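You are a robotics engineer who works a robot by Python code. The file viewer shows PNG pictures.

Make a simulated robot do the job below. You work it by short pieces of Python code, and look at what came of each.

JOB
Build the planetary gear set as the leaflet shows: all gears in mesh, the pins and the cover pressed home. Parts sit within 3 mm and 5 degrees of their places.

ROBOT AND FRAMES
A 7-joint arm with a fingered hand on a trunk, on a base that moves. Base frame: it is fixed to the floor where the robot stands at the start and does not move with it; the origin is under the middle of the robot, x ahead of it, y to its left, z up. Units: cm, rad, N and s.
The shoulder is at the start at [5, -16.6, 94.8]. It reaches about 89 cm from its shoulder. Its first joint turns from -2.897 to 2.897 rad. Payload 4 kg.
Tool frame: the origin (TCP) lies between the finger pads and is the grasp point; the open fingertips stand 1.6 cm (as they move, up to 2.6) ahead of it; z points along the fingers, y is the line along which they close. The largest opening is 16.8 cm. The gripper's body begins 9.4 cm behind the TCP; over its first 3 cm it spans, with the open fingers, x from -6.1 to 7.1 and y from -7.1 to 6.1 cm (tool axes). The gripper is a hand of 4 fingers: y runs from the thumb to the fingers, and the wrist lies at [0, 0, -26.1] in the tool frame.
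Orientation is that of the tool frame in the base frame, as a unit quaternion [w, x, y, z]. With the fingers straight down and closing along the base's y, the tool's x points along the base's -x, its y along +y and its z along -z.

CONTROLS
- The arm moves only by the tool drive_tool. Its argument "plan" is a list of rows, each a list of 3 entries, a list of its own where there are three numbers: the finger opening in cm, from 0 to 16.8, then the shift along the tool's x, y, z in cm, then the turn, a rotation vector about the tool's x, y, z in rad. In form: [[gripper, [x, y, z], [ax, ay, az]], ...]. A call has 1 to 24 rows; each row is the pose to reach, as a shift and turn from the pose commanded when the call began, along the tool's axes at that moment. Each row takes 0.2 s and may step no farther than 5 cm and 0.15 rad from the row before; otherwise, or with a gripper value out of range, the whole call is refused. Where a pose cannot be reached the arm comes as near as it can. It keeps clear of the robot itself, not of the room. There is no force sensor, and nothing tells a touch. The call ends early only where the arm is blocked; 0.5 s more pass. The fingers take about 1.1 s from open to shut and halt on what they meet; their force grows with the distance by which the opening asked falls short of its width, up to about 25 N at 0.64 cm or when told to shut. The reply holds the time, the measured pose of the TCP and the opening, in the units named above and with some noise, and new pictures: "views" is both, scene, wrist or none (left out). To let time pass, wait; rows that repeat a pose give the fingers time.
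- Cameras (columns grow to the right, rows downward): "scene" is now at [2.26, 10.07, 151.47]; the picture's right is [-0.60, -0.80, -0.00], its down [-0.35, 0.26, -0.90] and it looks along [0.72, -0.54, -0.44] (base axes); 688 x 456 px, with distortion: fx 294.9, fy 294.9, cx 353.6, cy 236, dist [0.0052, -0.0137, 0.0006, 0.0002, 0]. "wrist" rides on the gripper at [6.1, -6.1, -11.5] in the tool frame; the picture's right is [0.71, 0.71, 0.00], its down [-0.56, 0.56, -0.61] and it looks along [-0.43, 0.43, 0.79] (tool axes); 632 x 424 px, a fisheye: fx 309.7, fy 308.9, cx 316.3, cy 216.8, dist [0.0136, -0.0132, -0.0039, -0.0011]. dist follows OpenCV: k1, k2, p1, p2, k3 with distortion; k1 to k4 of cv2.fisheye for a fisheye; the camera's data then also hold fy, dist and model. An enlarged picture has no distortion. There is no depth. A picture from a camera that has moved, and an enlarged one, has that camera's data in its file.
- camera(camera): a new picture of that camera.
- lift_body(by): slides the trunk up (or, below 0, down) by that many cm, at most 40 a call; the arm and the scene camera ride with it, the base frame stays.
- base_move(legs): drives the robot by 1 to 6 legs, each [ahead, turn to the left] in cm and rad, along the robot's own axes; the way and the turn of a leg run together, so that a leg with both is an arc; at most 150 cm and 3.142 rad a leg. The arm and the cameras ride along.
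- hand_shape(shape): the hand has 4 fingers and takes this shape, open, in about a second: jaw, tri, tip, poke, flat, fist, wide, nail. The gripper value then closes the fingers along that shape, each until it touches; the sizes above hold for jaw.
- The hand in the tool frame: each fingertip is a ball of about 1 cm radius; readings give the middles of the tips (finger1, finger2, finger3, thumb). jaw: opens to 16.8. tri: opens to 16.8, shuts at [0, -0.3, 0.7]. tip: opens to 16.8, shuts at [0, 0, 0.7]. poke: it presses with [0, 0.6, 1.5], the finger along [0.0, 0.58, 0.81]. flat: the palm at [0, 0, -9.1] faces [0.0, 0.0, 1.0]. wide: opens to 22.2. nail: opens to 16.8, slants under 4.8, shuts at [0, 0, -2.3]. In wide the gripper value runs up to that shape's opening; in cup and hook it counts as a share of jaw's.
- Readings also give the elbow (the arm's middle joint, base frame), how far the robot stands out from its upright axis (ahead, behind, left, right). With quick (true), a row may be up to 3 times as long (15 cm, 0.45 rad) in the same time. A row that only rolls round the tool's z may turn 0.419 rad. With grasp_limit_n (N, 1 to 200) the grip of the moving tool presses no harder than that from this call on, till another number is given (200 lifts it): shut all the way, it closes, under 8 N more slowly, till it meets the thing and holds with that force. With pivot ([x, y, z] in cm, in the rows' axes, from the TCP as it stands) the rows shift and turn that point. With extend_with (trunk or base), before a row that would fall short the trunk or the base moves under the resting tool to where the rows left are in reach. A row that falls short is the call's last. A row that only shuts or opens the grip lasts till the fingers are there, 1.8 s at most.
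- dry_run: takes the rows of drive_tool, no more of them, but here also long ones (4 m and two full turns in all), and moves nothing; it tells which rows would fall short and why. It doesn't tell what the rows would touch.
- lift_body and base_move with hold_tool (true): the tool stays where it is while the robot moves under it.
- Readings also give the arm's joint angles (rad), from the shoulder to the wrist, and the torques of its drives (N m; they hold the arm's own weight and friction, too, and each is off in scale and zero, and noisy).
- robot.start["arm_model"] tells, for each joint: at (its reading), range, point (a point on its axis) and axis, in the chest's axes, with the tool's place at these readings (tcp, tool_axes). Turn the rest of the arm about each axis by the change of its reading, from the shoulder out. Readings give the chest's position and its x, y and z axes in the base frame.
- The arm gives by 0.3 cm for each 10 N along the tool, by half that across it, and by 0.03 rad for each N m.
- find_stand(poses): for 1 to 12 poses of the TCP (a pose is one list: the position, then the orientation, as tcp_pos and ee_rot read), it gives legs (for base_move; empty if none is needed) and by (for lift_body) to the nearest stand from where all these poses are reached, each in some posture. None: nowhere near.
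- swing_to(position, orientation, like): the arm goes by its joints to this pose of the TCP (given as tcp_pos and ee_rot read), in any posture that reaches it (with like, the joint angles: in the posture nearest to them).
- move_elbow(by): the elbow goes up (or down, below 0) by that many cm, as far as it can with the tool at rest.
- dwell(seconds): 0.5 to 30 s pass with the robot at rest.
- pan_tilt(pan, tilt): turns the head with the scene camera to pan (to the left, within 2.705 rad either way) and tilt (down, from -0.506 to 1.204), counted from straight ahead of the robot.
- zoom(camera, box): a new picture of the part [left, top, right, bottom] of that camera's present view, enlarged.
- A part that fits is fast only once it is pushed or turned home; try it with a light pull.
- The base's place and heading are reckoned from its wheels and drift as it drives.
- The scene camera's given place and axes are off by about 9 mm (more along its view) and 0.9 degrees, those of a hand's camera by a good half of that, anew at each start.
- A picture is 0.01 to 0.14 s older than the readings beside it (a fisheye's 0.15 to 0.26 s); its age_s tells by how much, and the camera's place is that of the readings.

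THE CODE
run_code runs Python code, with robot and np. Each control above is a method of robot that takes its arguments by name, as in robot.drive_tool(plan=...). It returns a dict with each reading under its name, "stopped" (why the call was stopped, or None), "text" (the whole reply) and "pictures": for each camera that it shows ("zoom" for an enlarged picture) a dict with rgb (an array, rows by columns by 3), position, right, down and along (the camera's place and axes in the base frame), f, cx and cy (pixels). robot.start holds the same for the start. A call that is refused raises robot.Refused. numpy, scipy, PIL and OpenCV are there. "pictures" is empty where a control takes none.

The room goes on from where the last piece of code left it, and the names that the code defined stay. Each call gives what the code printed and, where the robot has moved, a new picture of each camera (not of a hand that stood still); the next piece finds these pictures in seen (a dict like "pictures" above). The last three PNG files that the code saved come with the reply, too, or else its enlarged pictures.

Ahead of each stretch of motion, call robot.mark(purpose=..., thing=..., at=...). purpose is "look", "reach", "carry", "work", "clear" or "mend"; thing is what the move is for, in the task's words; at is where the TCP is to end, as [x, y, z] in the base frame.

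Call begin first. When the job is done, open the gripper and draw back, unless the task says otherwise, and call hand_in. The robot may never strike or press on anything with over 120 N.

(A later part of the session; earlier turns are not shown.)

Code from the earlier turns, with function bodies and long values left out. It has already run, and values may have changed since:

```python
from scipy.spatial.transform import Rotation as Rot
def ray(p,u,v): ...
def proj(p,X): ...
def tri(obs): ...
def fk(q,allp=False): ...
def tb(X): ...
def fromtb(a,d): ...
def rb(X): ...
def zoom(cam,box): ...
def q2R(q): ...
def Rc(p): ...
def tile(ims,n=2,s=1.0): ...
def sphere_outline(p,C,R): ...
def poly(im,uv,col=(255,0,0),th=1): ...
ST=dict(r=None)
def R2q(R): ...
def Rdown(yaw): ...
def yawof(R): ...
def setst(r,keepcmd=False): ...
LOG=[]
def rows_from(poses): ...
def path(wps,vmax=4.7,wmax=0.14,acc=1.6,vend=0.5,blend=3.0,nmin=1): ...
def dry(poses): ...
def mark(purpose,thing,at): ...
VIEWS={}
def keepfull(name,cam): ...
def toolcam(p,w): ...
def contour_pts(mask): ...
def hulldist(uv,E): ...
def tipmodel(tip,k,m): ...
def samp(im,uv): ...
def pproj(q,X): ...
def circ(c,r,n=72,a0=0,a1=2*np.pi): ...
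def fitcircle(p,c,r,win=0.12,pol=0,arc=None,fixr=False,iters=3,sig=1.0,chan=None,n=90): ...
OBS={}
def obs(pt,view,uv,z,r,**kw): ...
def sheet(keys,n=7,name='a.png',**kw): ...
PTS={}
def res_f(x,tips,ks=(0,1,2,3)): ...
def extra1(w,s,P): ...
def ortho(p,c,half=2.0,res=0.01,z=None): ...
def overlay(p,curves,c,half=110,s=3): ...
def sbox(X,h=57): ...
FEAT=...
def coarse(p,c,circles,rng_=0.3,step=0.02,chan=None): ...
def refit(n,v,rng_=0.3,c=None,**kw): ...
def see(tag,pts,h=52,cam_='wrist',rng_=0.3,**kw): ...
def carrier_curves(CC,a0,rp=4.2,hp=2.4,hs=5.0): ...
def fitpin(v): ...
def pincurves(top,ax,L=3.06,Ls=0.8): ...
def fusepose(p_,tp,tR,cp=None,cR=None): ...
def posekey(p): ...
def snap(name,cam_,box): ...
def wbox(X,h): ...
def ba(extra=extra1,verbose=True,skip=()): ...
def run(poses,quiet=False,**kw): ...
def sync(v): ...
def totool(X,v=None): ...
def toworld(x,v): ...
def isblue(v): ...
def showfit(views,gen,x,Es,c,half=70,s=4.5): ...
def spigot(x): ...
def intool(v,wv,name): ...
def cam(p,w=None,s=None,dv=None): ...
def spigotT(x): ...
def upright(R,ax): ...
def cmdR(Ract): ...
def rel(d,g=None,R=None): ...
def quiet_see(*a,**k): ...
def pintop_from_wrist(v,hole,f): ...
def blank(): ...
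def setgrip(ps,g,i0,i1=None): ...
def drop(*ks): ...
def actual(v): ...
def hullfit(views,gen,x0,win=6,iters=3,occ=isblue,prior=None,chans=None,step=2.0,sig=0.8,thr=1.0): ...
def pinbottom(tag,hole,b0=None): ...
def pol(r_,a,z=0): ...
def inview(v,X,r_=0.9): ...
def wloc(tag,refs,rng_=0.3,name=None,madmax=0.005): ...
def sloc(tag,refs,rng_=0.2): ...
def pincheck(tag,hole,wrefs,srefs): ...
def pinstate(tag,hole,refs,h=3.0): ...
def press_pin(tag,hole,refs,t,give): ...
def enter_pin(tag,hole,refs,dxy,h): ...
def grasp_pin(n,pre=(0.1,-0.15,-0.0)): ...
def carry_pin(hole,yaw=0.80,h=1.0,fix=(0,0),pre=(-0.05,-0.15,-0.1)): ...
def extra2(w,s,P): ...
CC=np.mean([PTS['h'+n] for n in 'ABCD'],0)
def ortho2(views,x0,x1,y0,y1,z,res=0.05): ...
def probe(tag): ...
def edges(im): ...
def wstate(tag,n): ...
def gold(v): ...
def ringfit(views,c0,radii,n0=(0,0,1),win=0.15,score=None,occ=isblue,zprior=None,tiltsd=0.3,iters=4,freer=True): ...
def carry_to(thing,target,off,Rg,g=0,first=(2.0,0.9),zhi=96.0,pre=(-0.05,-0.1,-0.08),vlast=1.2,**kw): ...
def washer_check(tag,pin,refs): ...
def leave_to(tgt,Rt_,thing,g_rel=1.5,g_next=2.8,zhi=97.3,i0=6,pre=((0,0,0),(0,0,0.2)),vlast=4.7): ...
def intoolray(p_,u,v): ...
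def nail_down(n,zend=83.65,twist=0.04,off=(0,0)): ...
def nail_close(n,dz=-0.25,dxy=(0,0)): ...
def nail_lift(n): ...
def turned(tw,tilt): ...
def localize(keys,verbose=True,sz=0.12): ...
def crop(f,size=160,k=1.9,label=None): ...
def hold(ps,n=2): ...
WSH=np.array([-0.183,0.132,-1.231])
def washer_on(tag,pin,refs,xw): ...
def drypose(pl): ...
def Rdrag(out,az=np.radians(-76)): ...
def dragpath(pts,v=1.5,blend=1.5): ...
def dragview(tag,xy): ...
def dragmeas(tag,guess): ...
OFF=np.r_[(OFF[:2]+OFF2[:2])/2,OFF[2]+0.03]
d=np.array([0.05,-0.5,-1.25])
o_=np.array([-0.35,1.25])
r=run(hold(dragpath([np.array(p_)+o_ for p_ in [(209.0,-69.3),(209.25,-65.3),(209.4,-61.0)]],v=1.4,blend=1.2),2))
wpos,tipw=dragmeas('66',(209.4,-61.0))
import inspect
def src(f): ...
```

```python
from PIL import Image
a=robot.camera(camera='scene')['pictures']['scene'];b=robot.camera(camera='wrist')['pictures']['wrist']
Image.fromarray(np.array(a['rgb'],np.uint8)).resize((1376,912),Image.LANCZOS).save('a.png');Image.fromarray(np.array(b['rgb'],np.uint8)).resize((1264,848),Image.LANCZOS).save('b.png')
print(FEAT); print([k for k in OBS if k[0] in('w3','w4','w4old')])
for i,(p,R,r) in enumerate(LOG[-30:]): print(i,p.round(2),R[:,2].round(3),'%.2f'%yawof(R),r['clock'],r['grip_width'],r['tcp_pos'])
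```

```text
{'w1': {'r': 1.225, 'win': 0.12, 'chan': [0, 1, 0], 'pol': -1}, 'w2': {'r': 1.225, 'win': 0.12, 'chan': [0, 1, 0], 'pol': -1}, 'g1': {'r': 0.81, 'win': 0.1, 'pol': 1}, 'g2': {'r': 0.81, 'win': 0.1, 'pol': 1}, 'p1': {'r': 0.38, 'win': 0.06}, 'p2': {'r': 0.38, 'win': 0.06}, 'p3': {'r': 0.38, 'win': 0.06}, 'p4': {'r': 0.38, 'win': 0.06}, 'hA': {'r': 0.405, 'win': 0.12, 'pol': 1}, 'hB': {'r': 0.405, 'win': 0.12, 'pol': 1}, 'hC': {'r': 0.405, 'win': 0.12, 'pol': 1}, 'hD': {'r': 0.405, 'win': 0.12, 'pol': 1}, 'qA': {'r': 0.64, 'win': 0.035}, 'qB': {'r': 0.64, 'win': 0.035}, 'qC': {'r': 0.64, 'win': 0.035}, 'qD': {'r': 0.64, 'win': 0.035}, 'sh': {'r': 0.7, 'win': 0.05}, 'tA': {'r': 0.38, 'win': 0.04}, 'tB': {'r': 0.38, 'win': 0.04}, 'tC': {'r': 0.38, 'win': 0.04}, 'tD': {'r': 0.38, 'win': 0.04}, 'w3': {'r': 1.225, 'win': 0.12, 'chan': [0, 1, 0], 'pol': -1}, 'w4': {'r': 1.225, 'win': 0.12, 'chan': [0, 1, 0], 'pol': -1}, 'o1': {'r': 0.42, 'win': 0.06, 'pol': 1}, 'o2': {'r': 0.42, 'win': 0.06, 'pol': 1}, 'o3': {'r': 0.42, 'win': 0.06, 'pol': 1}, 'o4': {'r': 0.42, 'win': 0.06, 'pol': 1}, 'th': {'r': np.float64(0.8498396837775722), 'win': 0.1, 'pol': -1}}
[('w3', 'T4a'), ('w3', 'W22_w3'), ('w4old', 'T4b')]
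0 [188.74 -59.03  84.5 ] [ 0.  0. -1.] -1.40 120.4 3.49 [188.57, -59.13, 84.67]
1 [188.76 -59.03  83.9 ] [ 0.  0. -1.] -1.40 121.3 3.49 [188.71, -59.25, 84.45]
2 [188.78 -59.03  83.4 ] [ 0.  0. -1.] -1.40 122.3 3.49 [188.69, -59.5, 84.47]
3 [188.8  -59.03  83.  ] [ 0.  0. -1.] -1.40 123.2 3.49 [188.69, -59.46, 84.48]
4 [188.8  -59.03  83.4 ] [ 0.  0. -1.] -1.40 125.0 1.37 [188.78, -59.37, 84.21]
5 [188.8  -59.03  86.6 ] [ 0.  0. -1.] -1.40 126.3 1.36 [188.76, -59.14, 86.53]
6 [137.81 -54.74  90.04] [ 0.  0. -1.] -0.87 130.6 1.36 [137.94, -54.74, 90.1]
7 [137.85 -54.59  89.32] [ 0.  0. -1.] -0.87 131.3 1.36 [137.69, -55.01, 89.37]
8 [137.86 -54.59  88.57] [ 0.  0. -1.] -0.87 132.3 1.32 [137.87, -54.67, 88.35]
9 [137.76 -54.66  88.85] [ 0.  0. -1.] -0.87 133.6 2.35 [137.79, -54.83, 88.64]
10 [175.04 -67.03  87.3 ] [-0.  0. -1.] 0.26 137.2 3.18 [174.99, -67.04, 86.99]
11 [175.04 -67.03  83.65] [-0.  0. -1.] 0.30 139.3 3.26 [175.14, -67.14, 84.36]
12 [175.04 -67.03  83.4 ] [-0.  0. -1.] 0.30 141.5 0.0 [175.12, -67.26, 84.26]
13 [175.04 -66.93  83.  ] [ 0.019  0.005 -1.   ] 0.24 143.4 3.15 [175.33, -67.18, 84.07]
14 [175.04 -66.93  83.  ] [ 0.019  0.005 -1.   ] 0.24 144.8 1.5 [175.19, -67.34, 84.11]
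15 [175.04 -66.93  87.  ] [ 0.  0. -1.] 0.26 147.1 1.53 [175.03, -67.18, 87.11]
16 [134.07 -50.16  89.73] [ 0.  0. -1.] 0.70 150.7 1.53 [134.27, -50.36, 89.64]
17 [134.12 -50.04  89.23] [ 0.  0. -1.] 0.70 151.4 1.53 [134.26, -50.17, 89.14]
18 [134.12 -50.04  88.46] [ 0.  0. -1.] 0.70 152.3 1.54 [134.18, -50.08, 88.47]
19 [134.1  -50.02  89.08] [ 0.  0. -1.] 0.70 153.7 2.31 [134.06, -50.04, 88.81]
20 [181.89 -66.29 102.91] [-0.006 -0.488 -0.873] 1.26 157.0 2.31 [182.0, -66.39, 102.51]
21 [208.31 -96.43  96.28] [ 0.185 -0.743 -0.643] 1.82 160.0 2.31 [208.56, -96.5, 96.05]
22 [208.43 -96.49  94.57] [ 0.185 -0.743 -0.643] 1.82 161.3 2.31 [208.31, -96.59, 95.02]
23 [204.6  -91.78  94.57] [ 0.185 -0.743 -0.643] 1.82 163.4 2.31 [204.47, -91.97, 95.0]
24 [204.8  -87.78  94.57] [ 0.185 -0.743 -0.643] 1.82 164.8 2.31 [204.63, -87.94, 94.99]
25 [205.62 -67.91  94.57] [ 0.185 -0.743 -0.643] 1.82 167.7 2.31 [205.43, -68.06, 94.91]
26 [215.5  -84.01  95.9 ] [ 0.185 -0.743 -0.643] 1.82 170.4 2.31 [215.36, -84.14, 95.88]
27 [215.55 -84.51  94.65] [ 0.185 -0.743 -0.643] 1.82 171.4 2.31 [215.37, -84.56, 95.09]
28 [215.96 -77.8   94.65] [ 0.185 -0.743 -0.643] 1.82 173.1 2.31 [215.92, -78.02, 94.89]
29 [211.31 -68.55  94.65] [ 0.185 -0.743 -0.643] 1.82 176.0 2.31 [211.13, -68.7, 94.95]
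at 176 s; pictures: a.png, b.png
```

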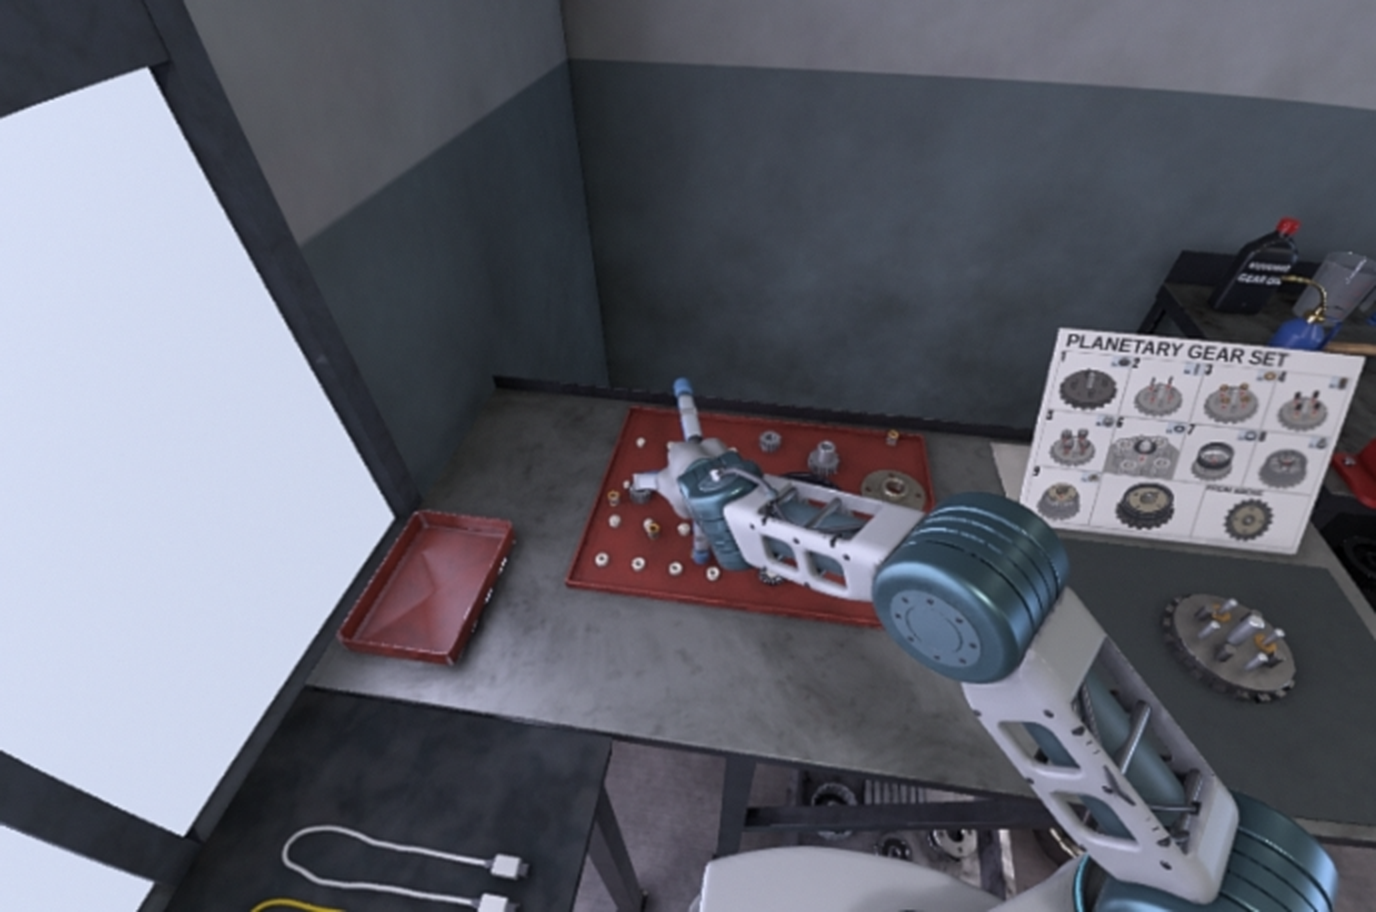

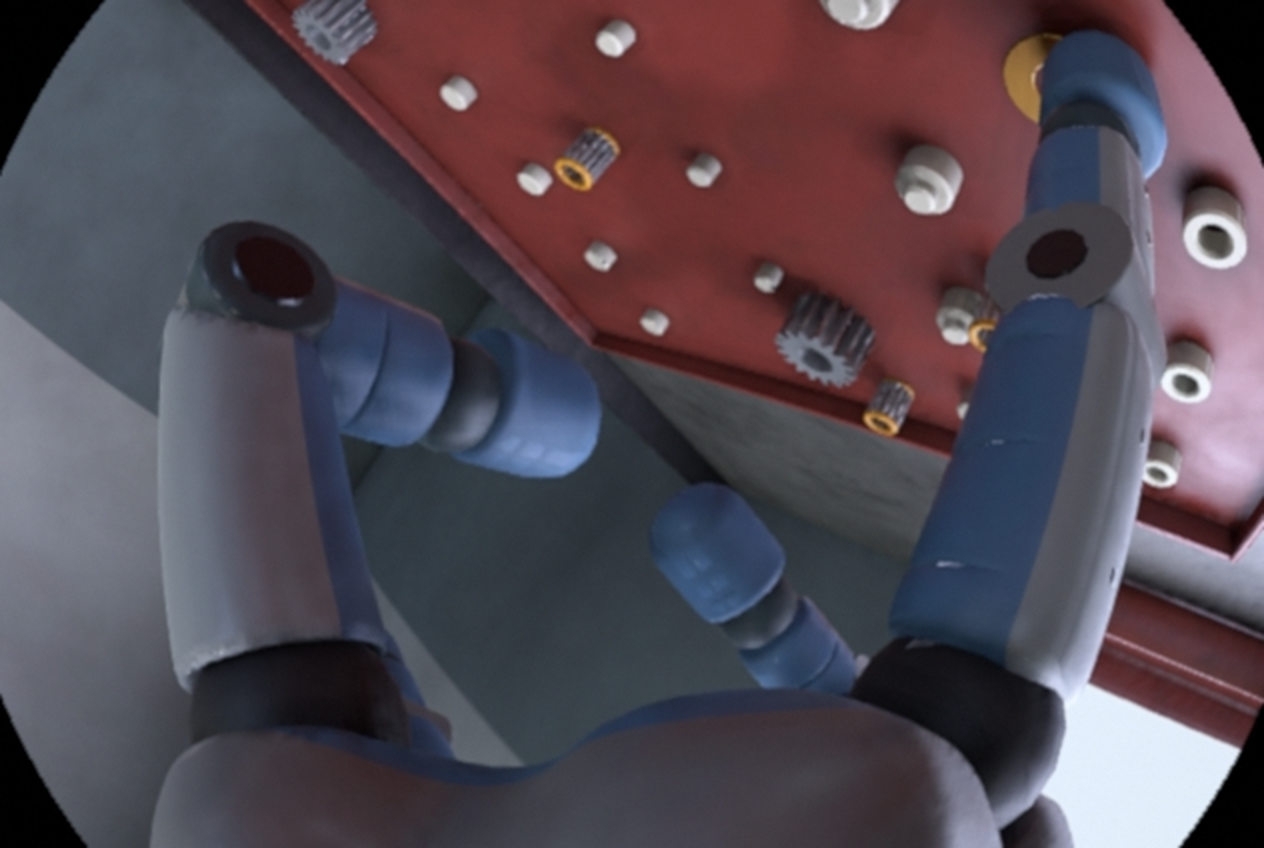

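```python
PTS['w3old']=PTS['w3'].copy();FEAT['w3old']=FEAT['w3']
for k in [k for k in OBS if k[0]=='w3']: OBS[('w3old',k[1])]=OBS.pop(k)
PTS['w3']=np.array(wpos)
Rt=Rdown(1.5);tgt=np.r_[PTS['w3'][:2],87.3];mark('reach','washer',tgt)
p0=ST['cp'].copy()
ps=path([(p0+[0,0,3.0],None,2.3,1.5),(tgt+[0,0,2.2],Rt,2.3),(tgt,Rt,2.3,1.5)],blend=1.5)
ps=setgrip(ps,3.2,3)
for p_,R_,g_ in ps: print((p_+R_@[12.37,0,-1.16]).round(1),(p_+R_@[0,0,2.3]).round(1),g_)
print(robot.dry_run(plan=rows_from(hold(ps)))['text'])
```

```text
[209.2 -60.   87.2] [211.7 -70.3  94.5] 2.3
[209.2 -59.8  88.4] [211.7 -70.2  95.6] 2.3
[209.2 -59.1  88.9] [211.6 -69.8  95.6] 2.3
[209.2 -57.4  88.9] [211.3 -68.7  94.5] 3.2
[209.3 -55.3  89.1] [210.9 -67.4  93.1] 3.2
[209.4 -53.5  89.3] [210.6 -66.   91.8] 3.2
[209.6 -51.9  89.7] [210.2 -64.7  90.5] 3.2
[209.9 -50.4  90. ] [209.9 -63.3  89.2] 3.2
[210.1 -49.4  90.4] [209.6 -62.   88. ] 3.2
[210.2 -48.8  90.5] [209.4 -61.2  87.3] 3.2
[210.3 -48.7  89.6] [209.4 -61.   86.2] 3.2
[210.3 -48.7  88.5] [209.4 -61.   85. ] 3.2
every row is in reach
fingertips at the last pose, as now bent (base frame): [[210.1, -48.9, 88.3], [211.4, -61.3, 89.5], [208.4, -73.5, 88.4], [207.2, -61.0, 89.5]]
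at 176 s; pictures: scene, wrist
```

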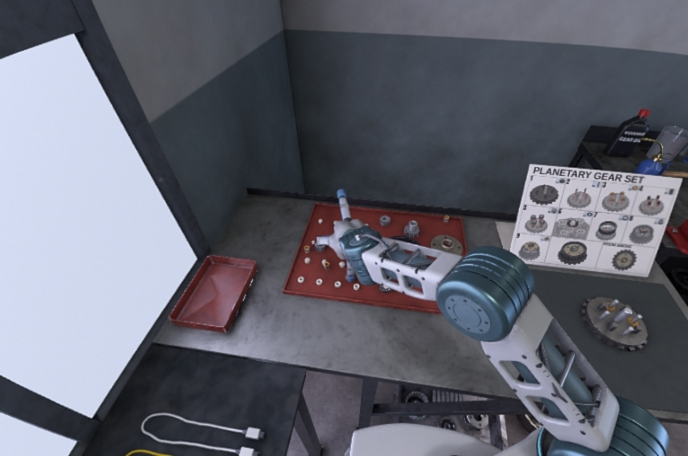

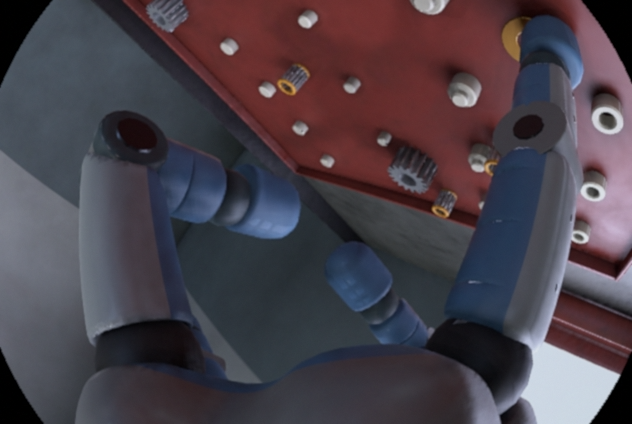

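```python
r=run(hold(ps))
wloc('60',['o3','o4','o2','w4'],rng_=0.5,name='b.png')
im,f=wstate('60','w3');Image.fromarray(im).save('a.png');print(f['c'])
```

```text
t 178.9 tcp [209.46 -61.27  87.21] err [ 0.06 -0.26 -0.09] rot err [-0.004  0.002 -0.001] tilt [-0.002 -0.004] yaw 1.499 grip 3.1 rows 14 tq [0.99, -0.59, -11.93, -8.25, -0.05, -0.12, 0.19]
wloc ['o3', 'o4', 'o2'] [-0.113  0.043  0.135] [0. 0. 0.] res [ 0.7  0.8 -0.5 -0.4 -0.3 -0.4]
  washer in tool [ 0.92 -0.02  1.89] moved [-0.1   0.81  0.  ] r 1.234 mad 0.005 fused z 87.22 cmd 87.30 [[12.41, -0.03, -1.33], [0.01, 2.36, -2.33], [-12.36, -0.08, -1.22], [-0.01, -2.51, -2.41]]
[209.302 -60.198  85.33 ]
at 179 s; pictures: scene, wrist, b.png, a.png
```

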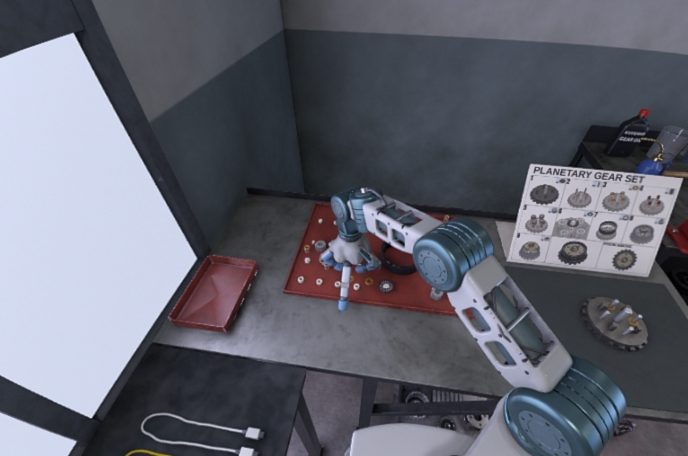

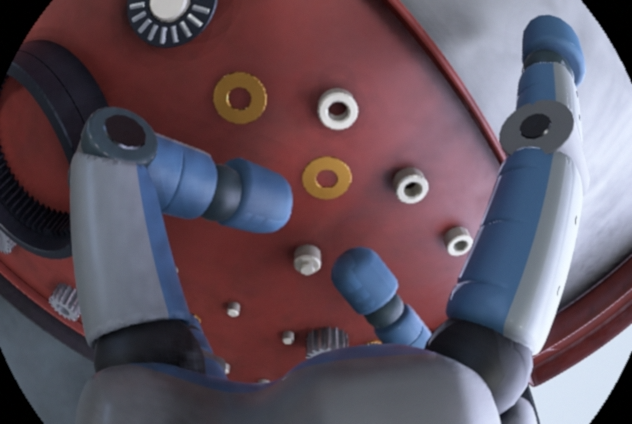

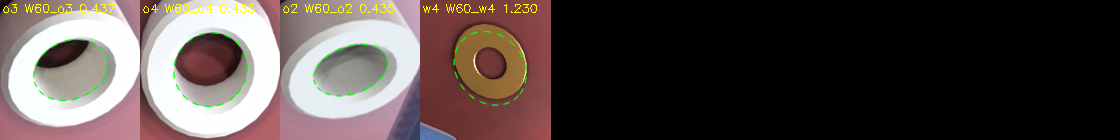

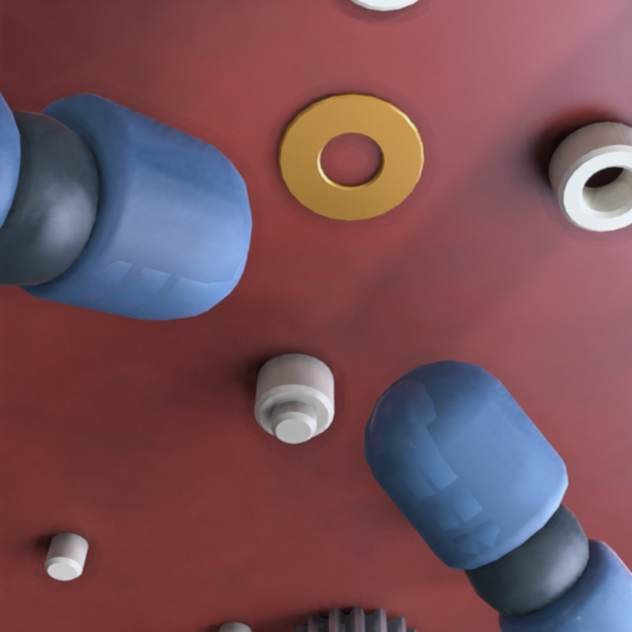

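```python
PTS['w3']=f['c'].copy();actual('W60_o3')
def nail_press(n,yaw,lean,off=(0,0),zend=83.0,twist=-0.05):
    xy=PTS[n][:2]+off;mark('reach','washer',np.r_[xy,84.1])
    R0=Rdown(yaw)@Rot.from_rotvec([0,lean,0]).as_matrix()
    ps=path([(np.r_[xy,85.9],R0,None,0.7),(np.r_[xy,84.9],R0,None,0.4)],blend=0.3)
    for f_ in (0.25,0.5,0.75,1.0): ps.append((np.r_[xy,84.9+(zend-84.9)*f_],Rot.from_rotvec([0,0,twist*f_]).as_matrix()@R0,ST['g']))
    return run(hold(ps))
print(Rdown(1.5)@Rot.from_rotvec([0,-0.019,0]).as_matrix())
r=nail_press('w3',1.52,-0.019,off=np.array([-0.05,0.3]))
wloc('61',['o3','o4','o2'],rng_=0.6,name='b.png')
im,f=wstate('61','w3');Image.fromarray(im).save('a.png');print(f['c'])
```

```text
actual [209.262 -61.113  87.222] tilt [-0.002 -0.003] yaw 1.498 diff to cmd [-0.139 -0.107 -0.078]
[[ 0.071  0.997 -0.001]
 [ 0.997 -0.071 -0.019]
 [-0.019  0.    -1.   ]]
t 181.8 tcp [209.37 -59.96  84.03] err [ 0.12 -0.06  1.03] rot err [-0.004 -0.006  0.017] tilt [ 0.005 -0.023] yaw 1.487 grip 3.2 rows 12 tq [0.76, -0.52, -4.06, -1.8, 0.79, -0.83, 0.63]
wloc ['o3', 'o4'] [ 0.012 -0.102  0.144] [ 0. -0. -0.] res [-0.2  0.3  0.2 -0.2]
  washer in tool [-0.31 -0.06 -1.23] moved [ 0.02 -0.05  0.  ] r 1.246 mad 0.004 fused z 84.09 cmd 83.00 [[12.96, -0.06, -1.92], [-0.02, 2.59, -2.33], [-12.88, 0.06, -1.68], [0.03, -2.51, -2.43]]
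[209.317 -60.244  85.33 ]
at 182 s; pictures: scene, wrist, b.png, a.png
```

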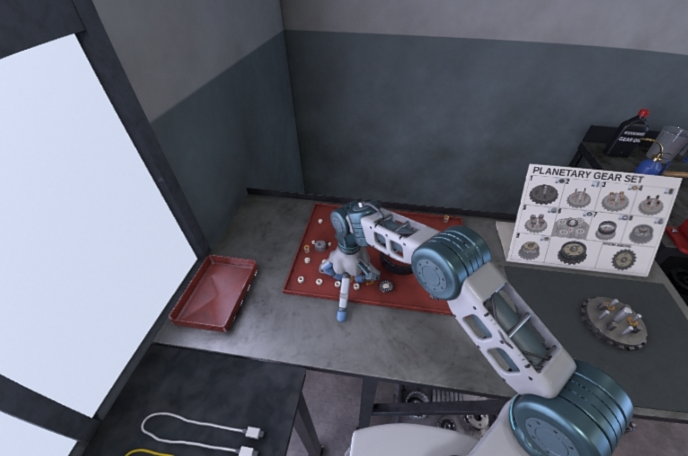

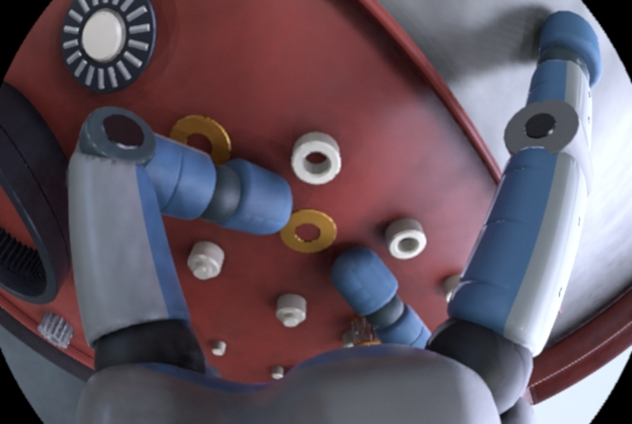

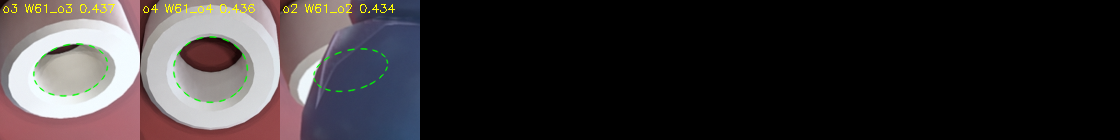

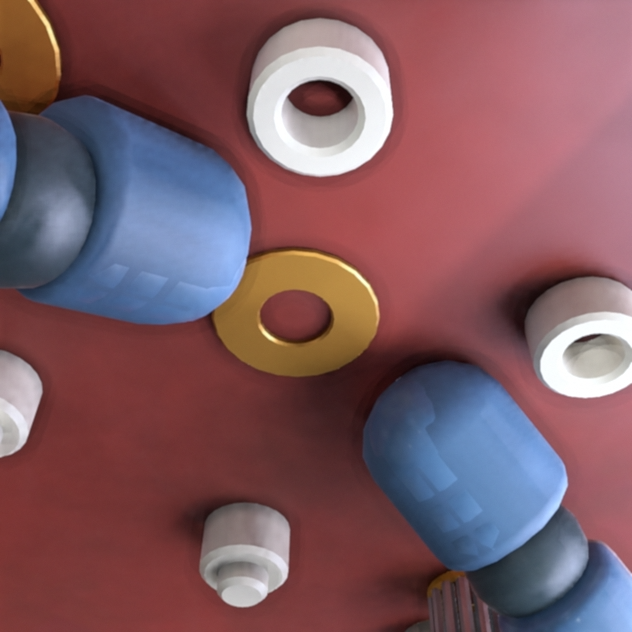

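```python
r=nail_close('w3',0,(0,-0.2))
im,f=wstate('62','w3');Image.fromarray(im).save('a.png')
```

```text
t 183.0 tcp [209.42 -60.19  84.11] err [ 0.17 -0.09  1.11] rot err [-0.005 -0.005  0.017] tilt [ 0.003 -0.024] yaw 1.487 grip 1.64 rows 3 tq [0.16, 0.03, -4.72, -3.09, 0.66, -1.37, 0.61]
[[13.05, 0.01, -2.01], [0.04, 1.84, -2.42], [-12.91, 0.0, -1.82], [0.0, -1.67, -2.35]]
  washer in tool [-0.17 -0.   -1.3 ] moved [-0.   -0.07  0.  ] r 1.246 mad 0.003 fused z 84.03 cmd 83.00 [[13.05, 0.01, -2.01], [0.04, 1.84, -2.42], [-12.91, 0.0, -1.82], [0.0, -1.67, -2.35]]
at 183 s; pictures: scene, wrist, a.png
```

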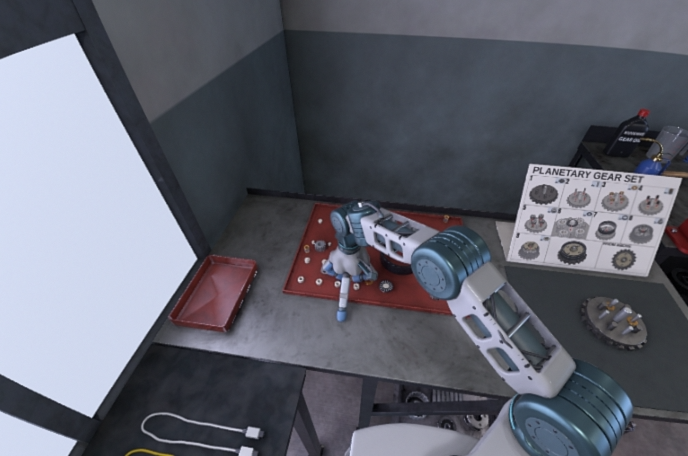

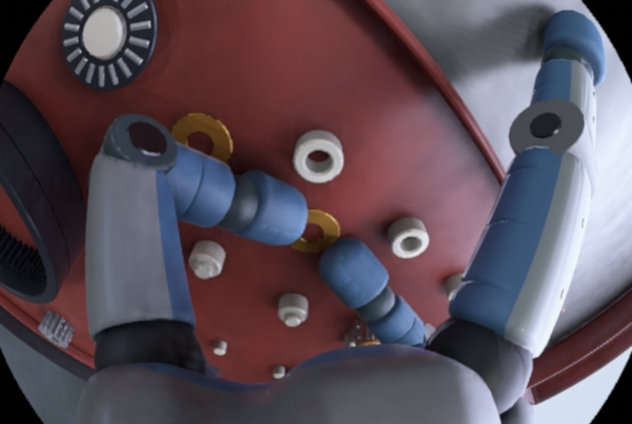

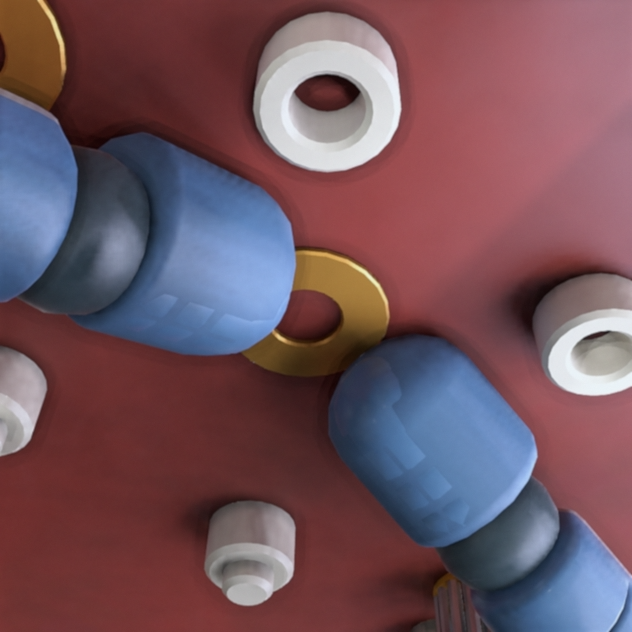

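```python
def nail_up(n,yaw):
    mark('carry','washer',np.r_[ST['cp'][:2],87.0]);R0=ST['cR'];p0=ST['cp'].copy();R1=Rdown(yaw);rv=Rot.from_matrix(R1@R0.T).as_rotvec()
    ps=[(p0+[0,0,0.8*i],Rot.from_rotvec(rv*max(0,i-2)/3).as_matrix()@R0,0) for i in range(1,6)]
    r=run(hold(ps));print(r['fingertips']);return r
r=nail_up('w3',1.47)
v='W63';snap(v,'wrist',[240,160,400,320])
x,im=ringfit([v],toworld(WSH,v),[(1.25,1),(0.52,-1)],zprior=0.05,win=0.25);print(totool(x[:3],v),x[3:]);Image.fromarray(im).save('a.png')
print(WSH)
wloc('63',['o3','o4'],rng_=0.6)
k=quiet_see('W63',['w4'],rng_=1.2,h=70);f4=OBS[k[0]];sheet(k,8,size=200,name='b.png');drop(*k);print(f4['c'],f4['r'],f4['mad'])
```

```text
t 184.9 tcp [209.35 -60.23  86.98] err [ 0.1  -0.13 -0.02] rot err [-0.003  0.003  0.   ] tilt [-0.003 -0.003] yaw 1.470 grip 1.63 rows 7 tq [0.56, -0.6, -11.58, -8.39, 0.09, -0.05, 0.15]
[[10.53, 0.04, 0.08], [-0.02, 1.77, -2.36], [-10.58, 0.02, 0.02], [0.0, -1.67, -2.35]]
[-0.166  0.022 -1.228] [-0.01   0.029  1.246  0.501]
[-0.183  0.132 -1.231]
wloc ['o3', 'o4'] [-0.122  0.011  0.007] [-0. -0.  0.] res [ 0.   0.1 -0.1 -0.1]
[203.506 -59.592  85.33 ] 1.2432675707949152 0.0026792145500279946
at 185 s; pictures: scene, wrist, a.png, b.png
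```

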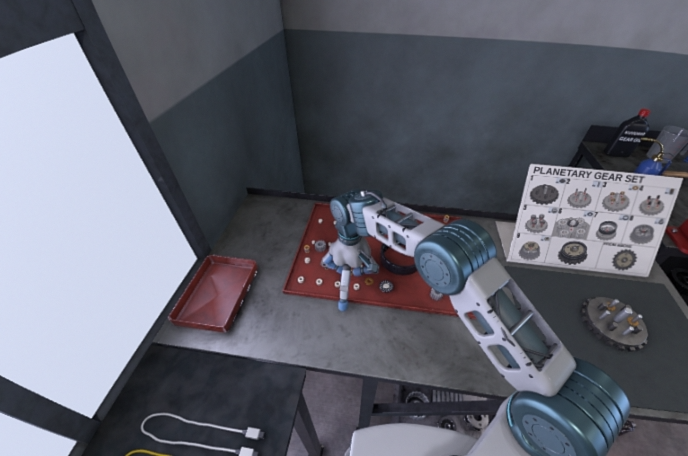

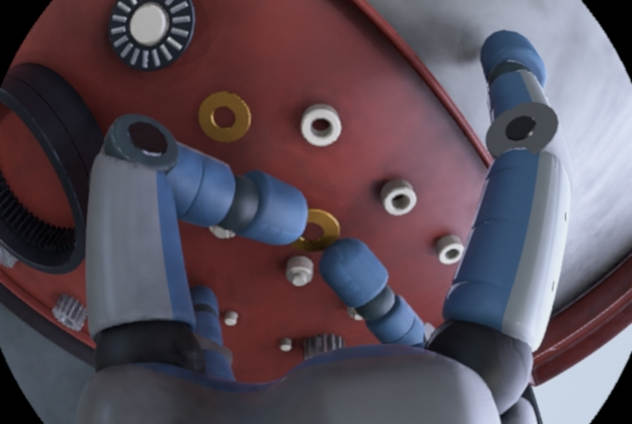

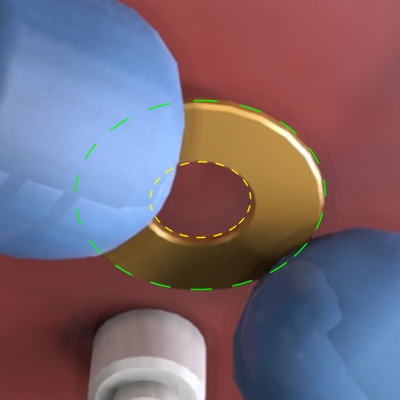

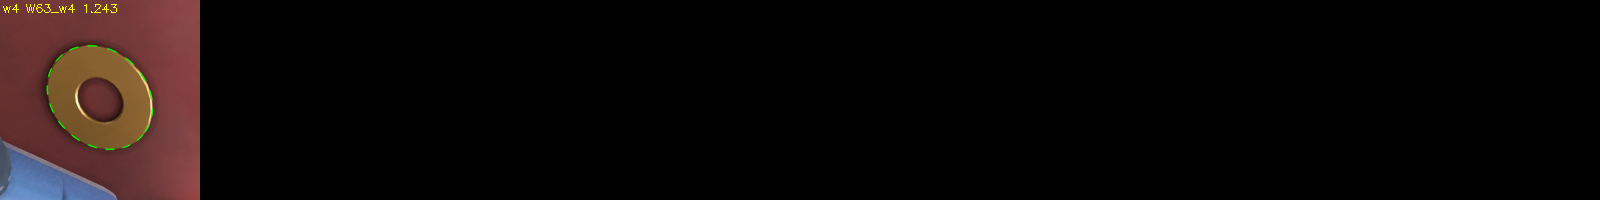

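```python
WSH=np.array([-0.166,0.022,-1.228]);PTS['w4']=f4['c'].copy()
r=carry_to('washer',PTS['tB']+[0,0,0.8],WSH,Rdown(0.72),first=(1.5,1.5))
xw=washer_check('64','tB',['qA','qD','tD','tA'])
```

```text
t 189.7 tcp [142.11 -51.14  89.77] err [-0.01 -0.3   0.04] rot err [-0.001  0.002  0.001] tilt [-0.002 -0.001] yaw 0.721 grip 1.63 rows 23 tq [1.06, -1.01, -11.48, -8.26, 0.18, -0.12, 0.13]
wloc ['qA'] [-0.042  0.027 -0.012] [-0.  0.  0.] res [-0.1 -0. ]
actual [142.144 -51.007  89.724] tilt [-0.002 -0.001] yaw 0.722 diff to cmd [ 0.023 -0.163 -0.01 ]
washer in tool [-0.202  0.029 -1.228] tilt [0.003 0.024] radii [1.241 0.508] rel to pin [-0.047 -0.291  0.71 ]
at 190 s; pictures: scene, wrist, b.png, a.png
```

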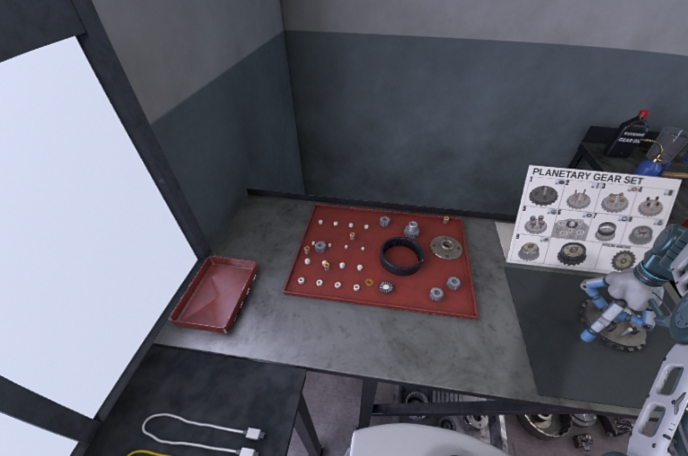

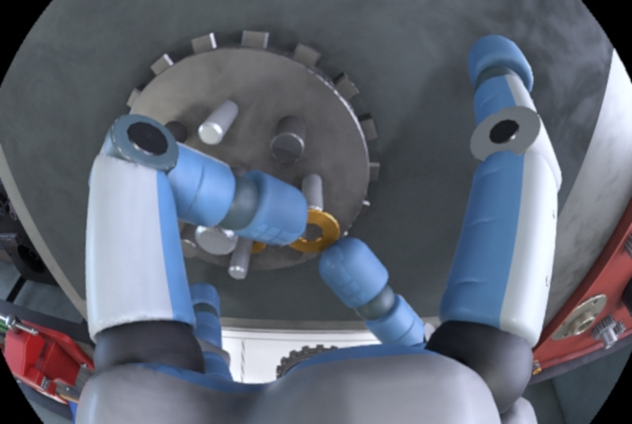

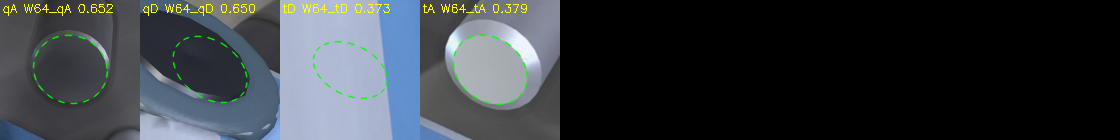

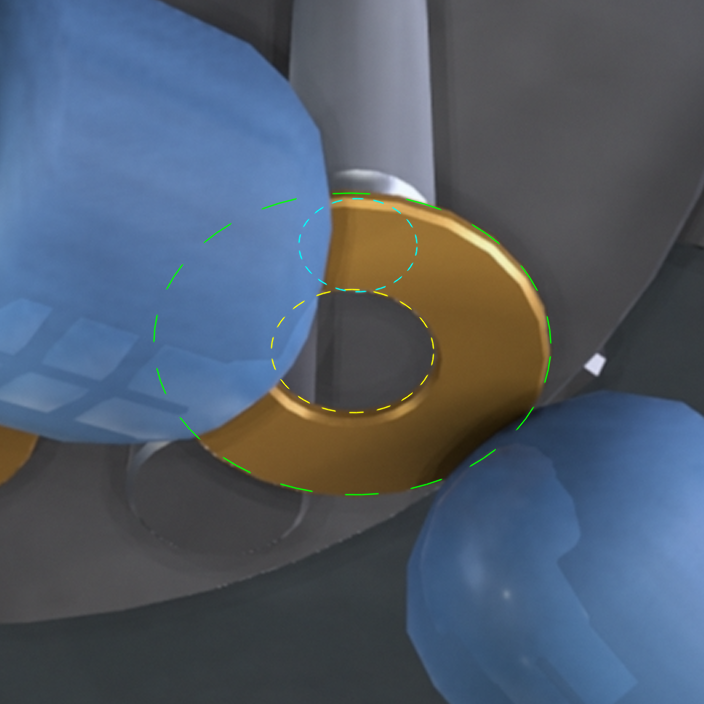

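```python
def washer_check(tag,pin,refs):
    wloc(tag,refs,rng_=0.5,name='b.png',madmax=0.009);v='W'+tag;snap(v,'wrist',wbox(toworld(WSH,v+'_'+refs[0]),70));actual(v)
    x,im=ringfit([v],toworld(WSH,v),[(1.25,1),(0.52,-1)],zprior=0.01,win=0.2);print('washer in tool',totool(x[:3],v),'tilt',x[3:5],'radii',x[5:],'rel to pin',x[:3]-PTS[pin])
    Image.fromarray(overlay(VIEWS[v],[circ(x[:3],x[5]),circ(x[:3],x[6]),circ(PTS[pin],0.38)],x[:3],220,1.6)).save('a.png');return x[:3]
xw=washer_check('64','tB',['qA','tA','tC'])
d=PTS['tB']+[0,0,0.22]-xw;mark('carry','washer',ST['cp']+d)
r=run(hold([rel(d*[0.7,0.7,0.5]),rel(d)]))
xw=washer_check('65','tB',['qA','tA','tC'])
```

```text
wloc ['qA', 'tA', 'tC'] [-0.049 -0.008 -0.07 ] [ 0. -0.  0.] res [-0.1 -0.2 -0.2  0.4  0.3 -0.2]
actual [142.136 -51.041  89.667] tilt [-0.002 -0.001] yaw 0.722 diff to cmd [-0.008 -0.034 -0.058]
washer in tool [-0.203  0.029 -1.228] tilt [0.004 0.021] radii [1.243 0.508] rel to pin [-0.056 -0.326  0.652]
t 190.6 tcp [142.2 -50.7  89.4] err [0.01 0.01 0.17] rot err [-0.001  0.002 -0.001] tilt [-0.002 -0.001] yaw 0.719 grip 1.63 rows 4 tq [0.31, -0.45, -11.43, -8.7, 0.04, 0.0, 0.15]
wloc ['qA', 'tA', 'tC'] [-0.011  0.086 -0.089] [ 0. -0.  0.] res [-0.  -0.1 -0.6  0.1  0.7 -0.2]
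actual [142.227 -50.56   89.297] tilt [-0.002 -0.001] yaw 0.721 diff to cmd [0.036 0.155 0.062]
washer in tool [-0.199  0.029 -1.228] tilt [-0.001  0.024] radii [1.239 0.508] rel to pin [0.039 0.158 0.282]
at 191 s; pictures: scene, wrist, b.png, a.png
```

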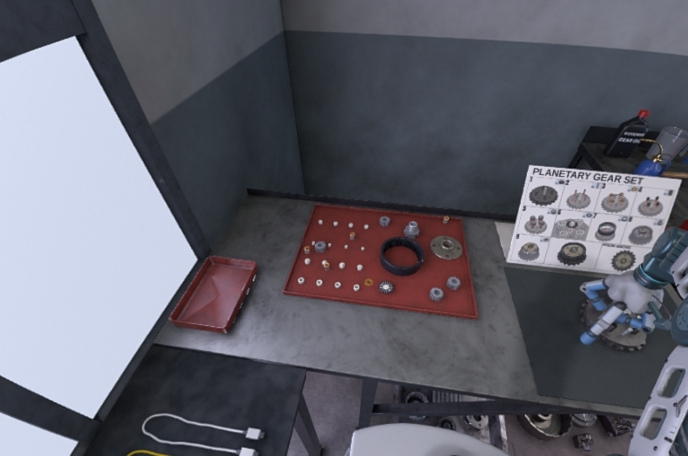

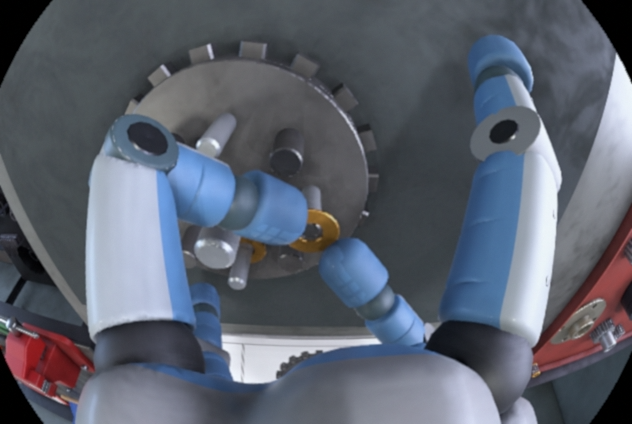

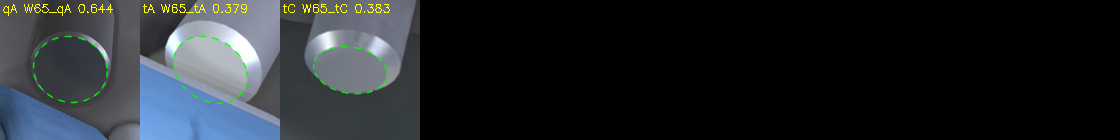

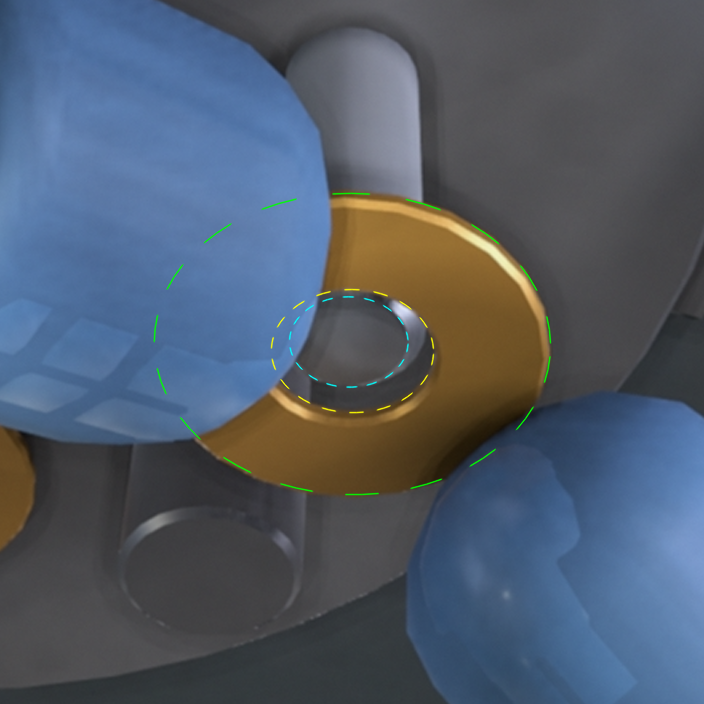

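```python
xw2=xw.copy();xw2[:2]=PTS['tB'][:2]+0.8*(xw-PTS['tB'])[:2]
xw=washer_on('66','tB',['qA','tC'],xw2)
```

```text
t 191.6 tcp [142.24 -50.69  88.5 ] err [ 0.04 -0.    0.04] rot err [-0.001  0.002 -0.001] tilt [-0.002 -0.001] yaw 0.719 grip 1.58 rows 4 tq [0.63, -0.43, -11.36, -8.4, 0.14, -0.18, 0.18]
wloc ['qA', 'tC'] [-0.043 -0.078  0.149] [-0.  0.  0.] res [-0.3 -0.   0.3  0.2]
actual [142.147 -50.682  88.645] tilt [-0.002 -0.002] yaw 0.721 diff to cmd [-0.049  0.005  0.181]
washer in tool [-0.297  0.163 -1.228] tilt [-0.039  0.002] radii [1.236 0.557] rel to pin [-0.027 -0.128 -0.369]
at 192 s; pictures: scene, wrist, b.png, a.png
```

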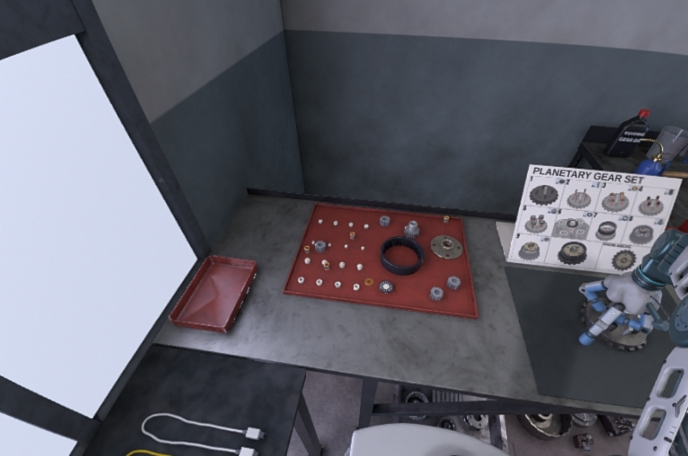

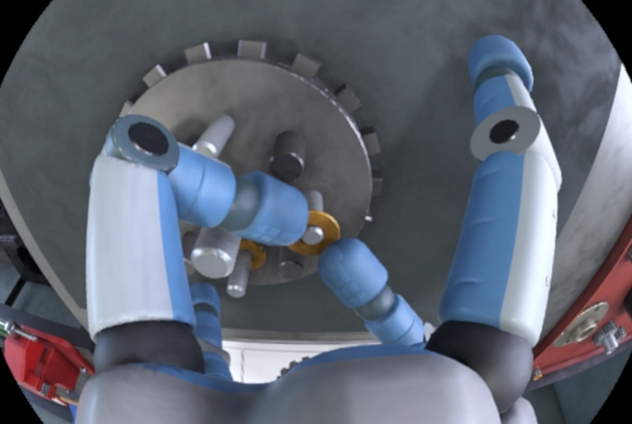

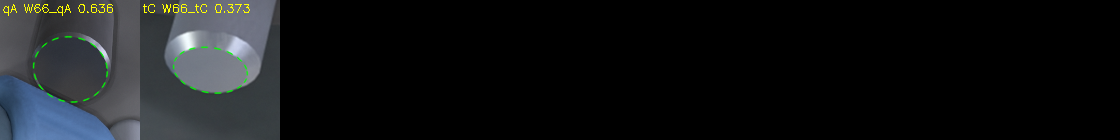

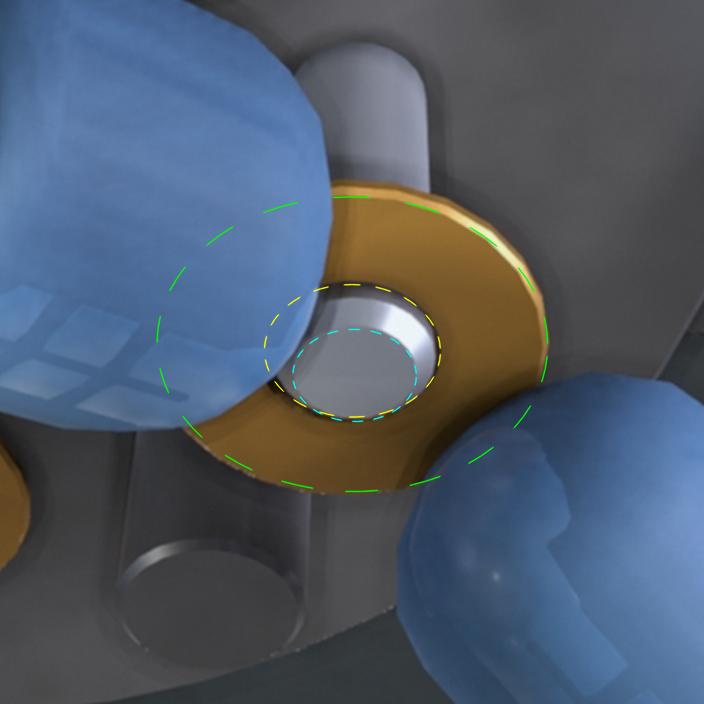

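```python
tgt=np.r_[PTS['w4'][:2]+[0.1,0.1],87.3]
r=leave_to(tgt,Rdown(1.59),('washer','washer'),g_rel=2.3,g_next=2.9,zhi=96,i0=8,pre=((0,0,0),(0,0,0),(0,0,0.3)),vlast=1.5)
wloc('67',['o3','o4','th'],rng_=0.5,name='b.png')
im,f=wstate('67','w4');print(f['c'])
p1=snap('W67th','wrist',wbox(PTS['th'],70));p2=snap('S67','scene',sbox(CC if len(CC)==3 else np.r_[CC,88],57))
Image.fromarray(tile([im,p1['rgb']],2)).save('a.png');Image.fromarray(p2['rgb']).save('c.png')
```

```text
t 197.4 tcp [203.65 -59.38  87.15] err [ 0.04  0.11 -0.15] rot err [-0.001 -0.001 -0.005] tilt [ 0.001 -0.001] yaw 1.585 grip 2.89 rows 21 tq [0.99, -1.05, -11.43, -8.07, 0.01, -0.06, 0.15]
wloc ['o3', 'o4', 'th'] [-0.021 -0.035  0.119] [0.    0.001 0.   ] res [-0.6 -1.7  1.3  2.5 -1.2 -0.6]
  washer in tool [-0.34 -0.1   1.93] moved [-0.01 -0.01  0.  ] r 1.252 mad 0.002 fused z 87.26 cmd 87.30 [[12.34, 0.01, -1.35], [0.04, 2.28, -2.5], [-12.38, 0.0, -1.26], [-0.01, -2.39, -2.37]]
[203.498 -59.602  85.33 ]
at 197 s; pictures: scene, wrist, b.png, a.png, c.png
```

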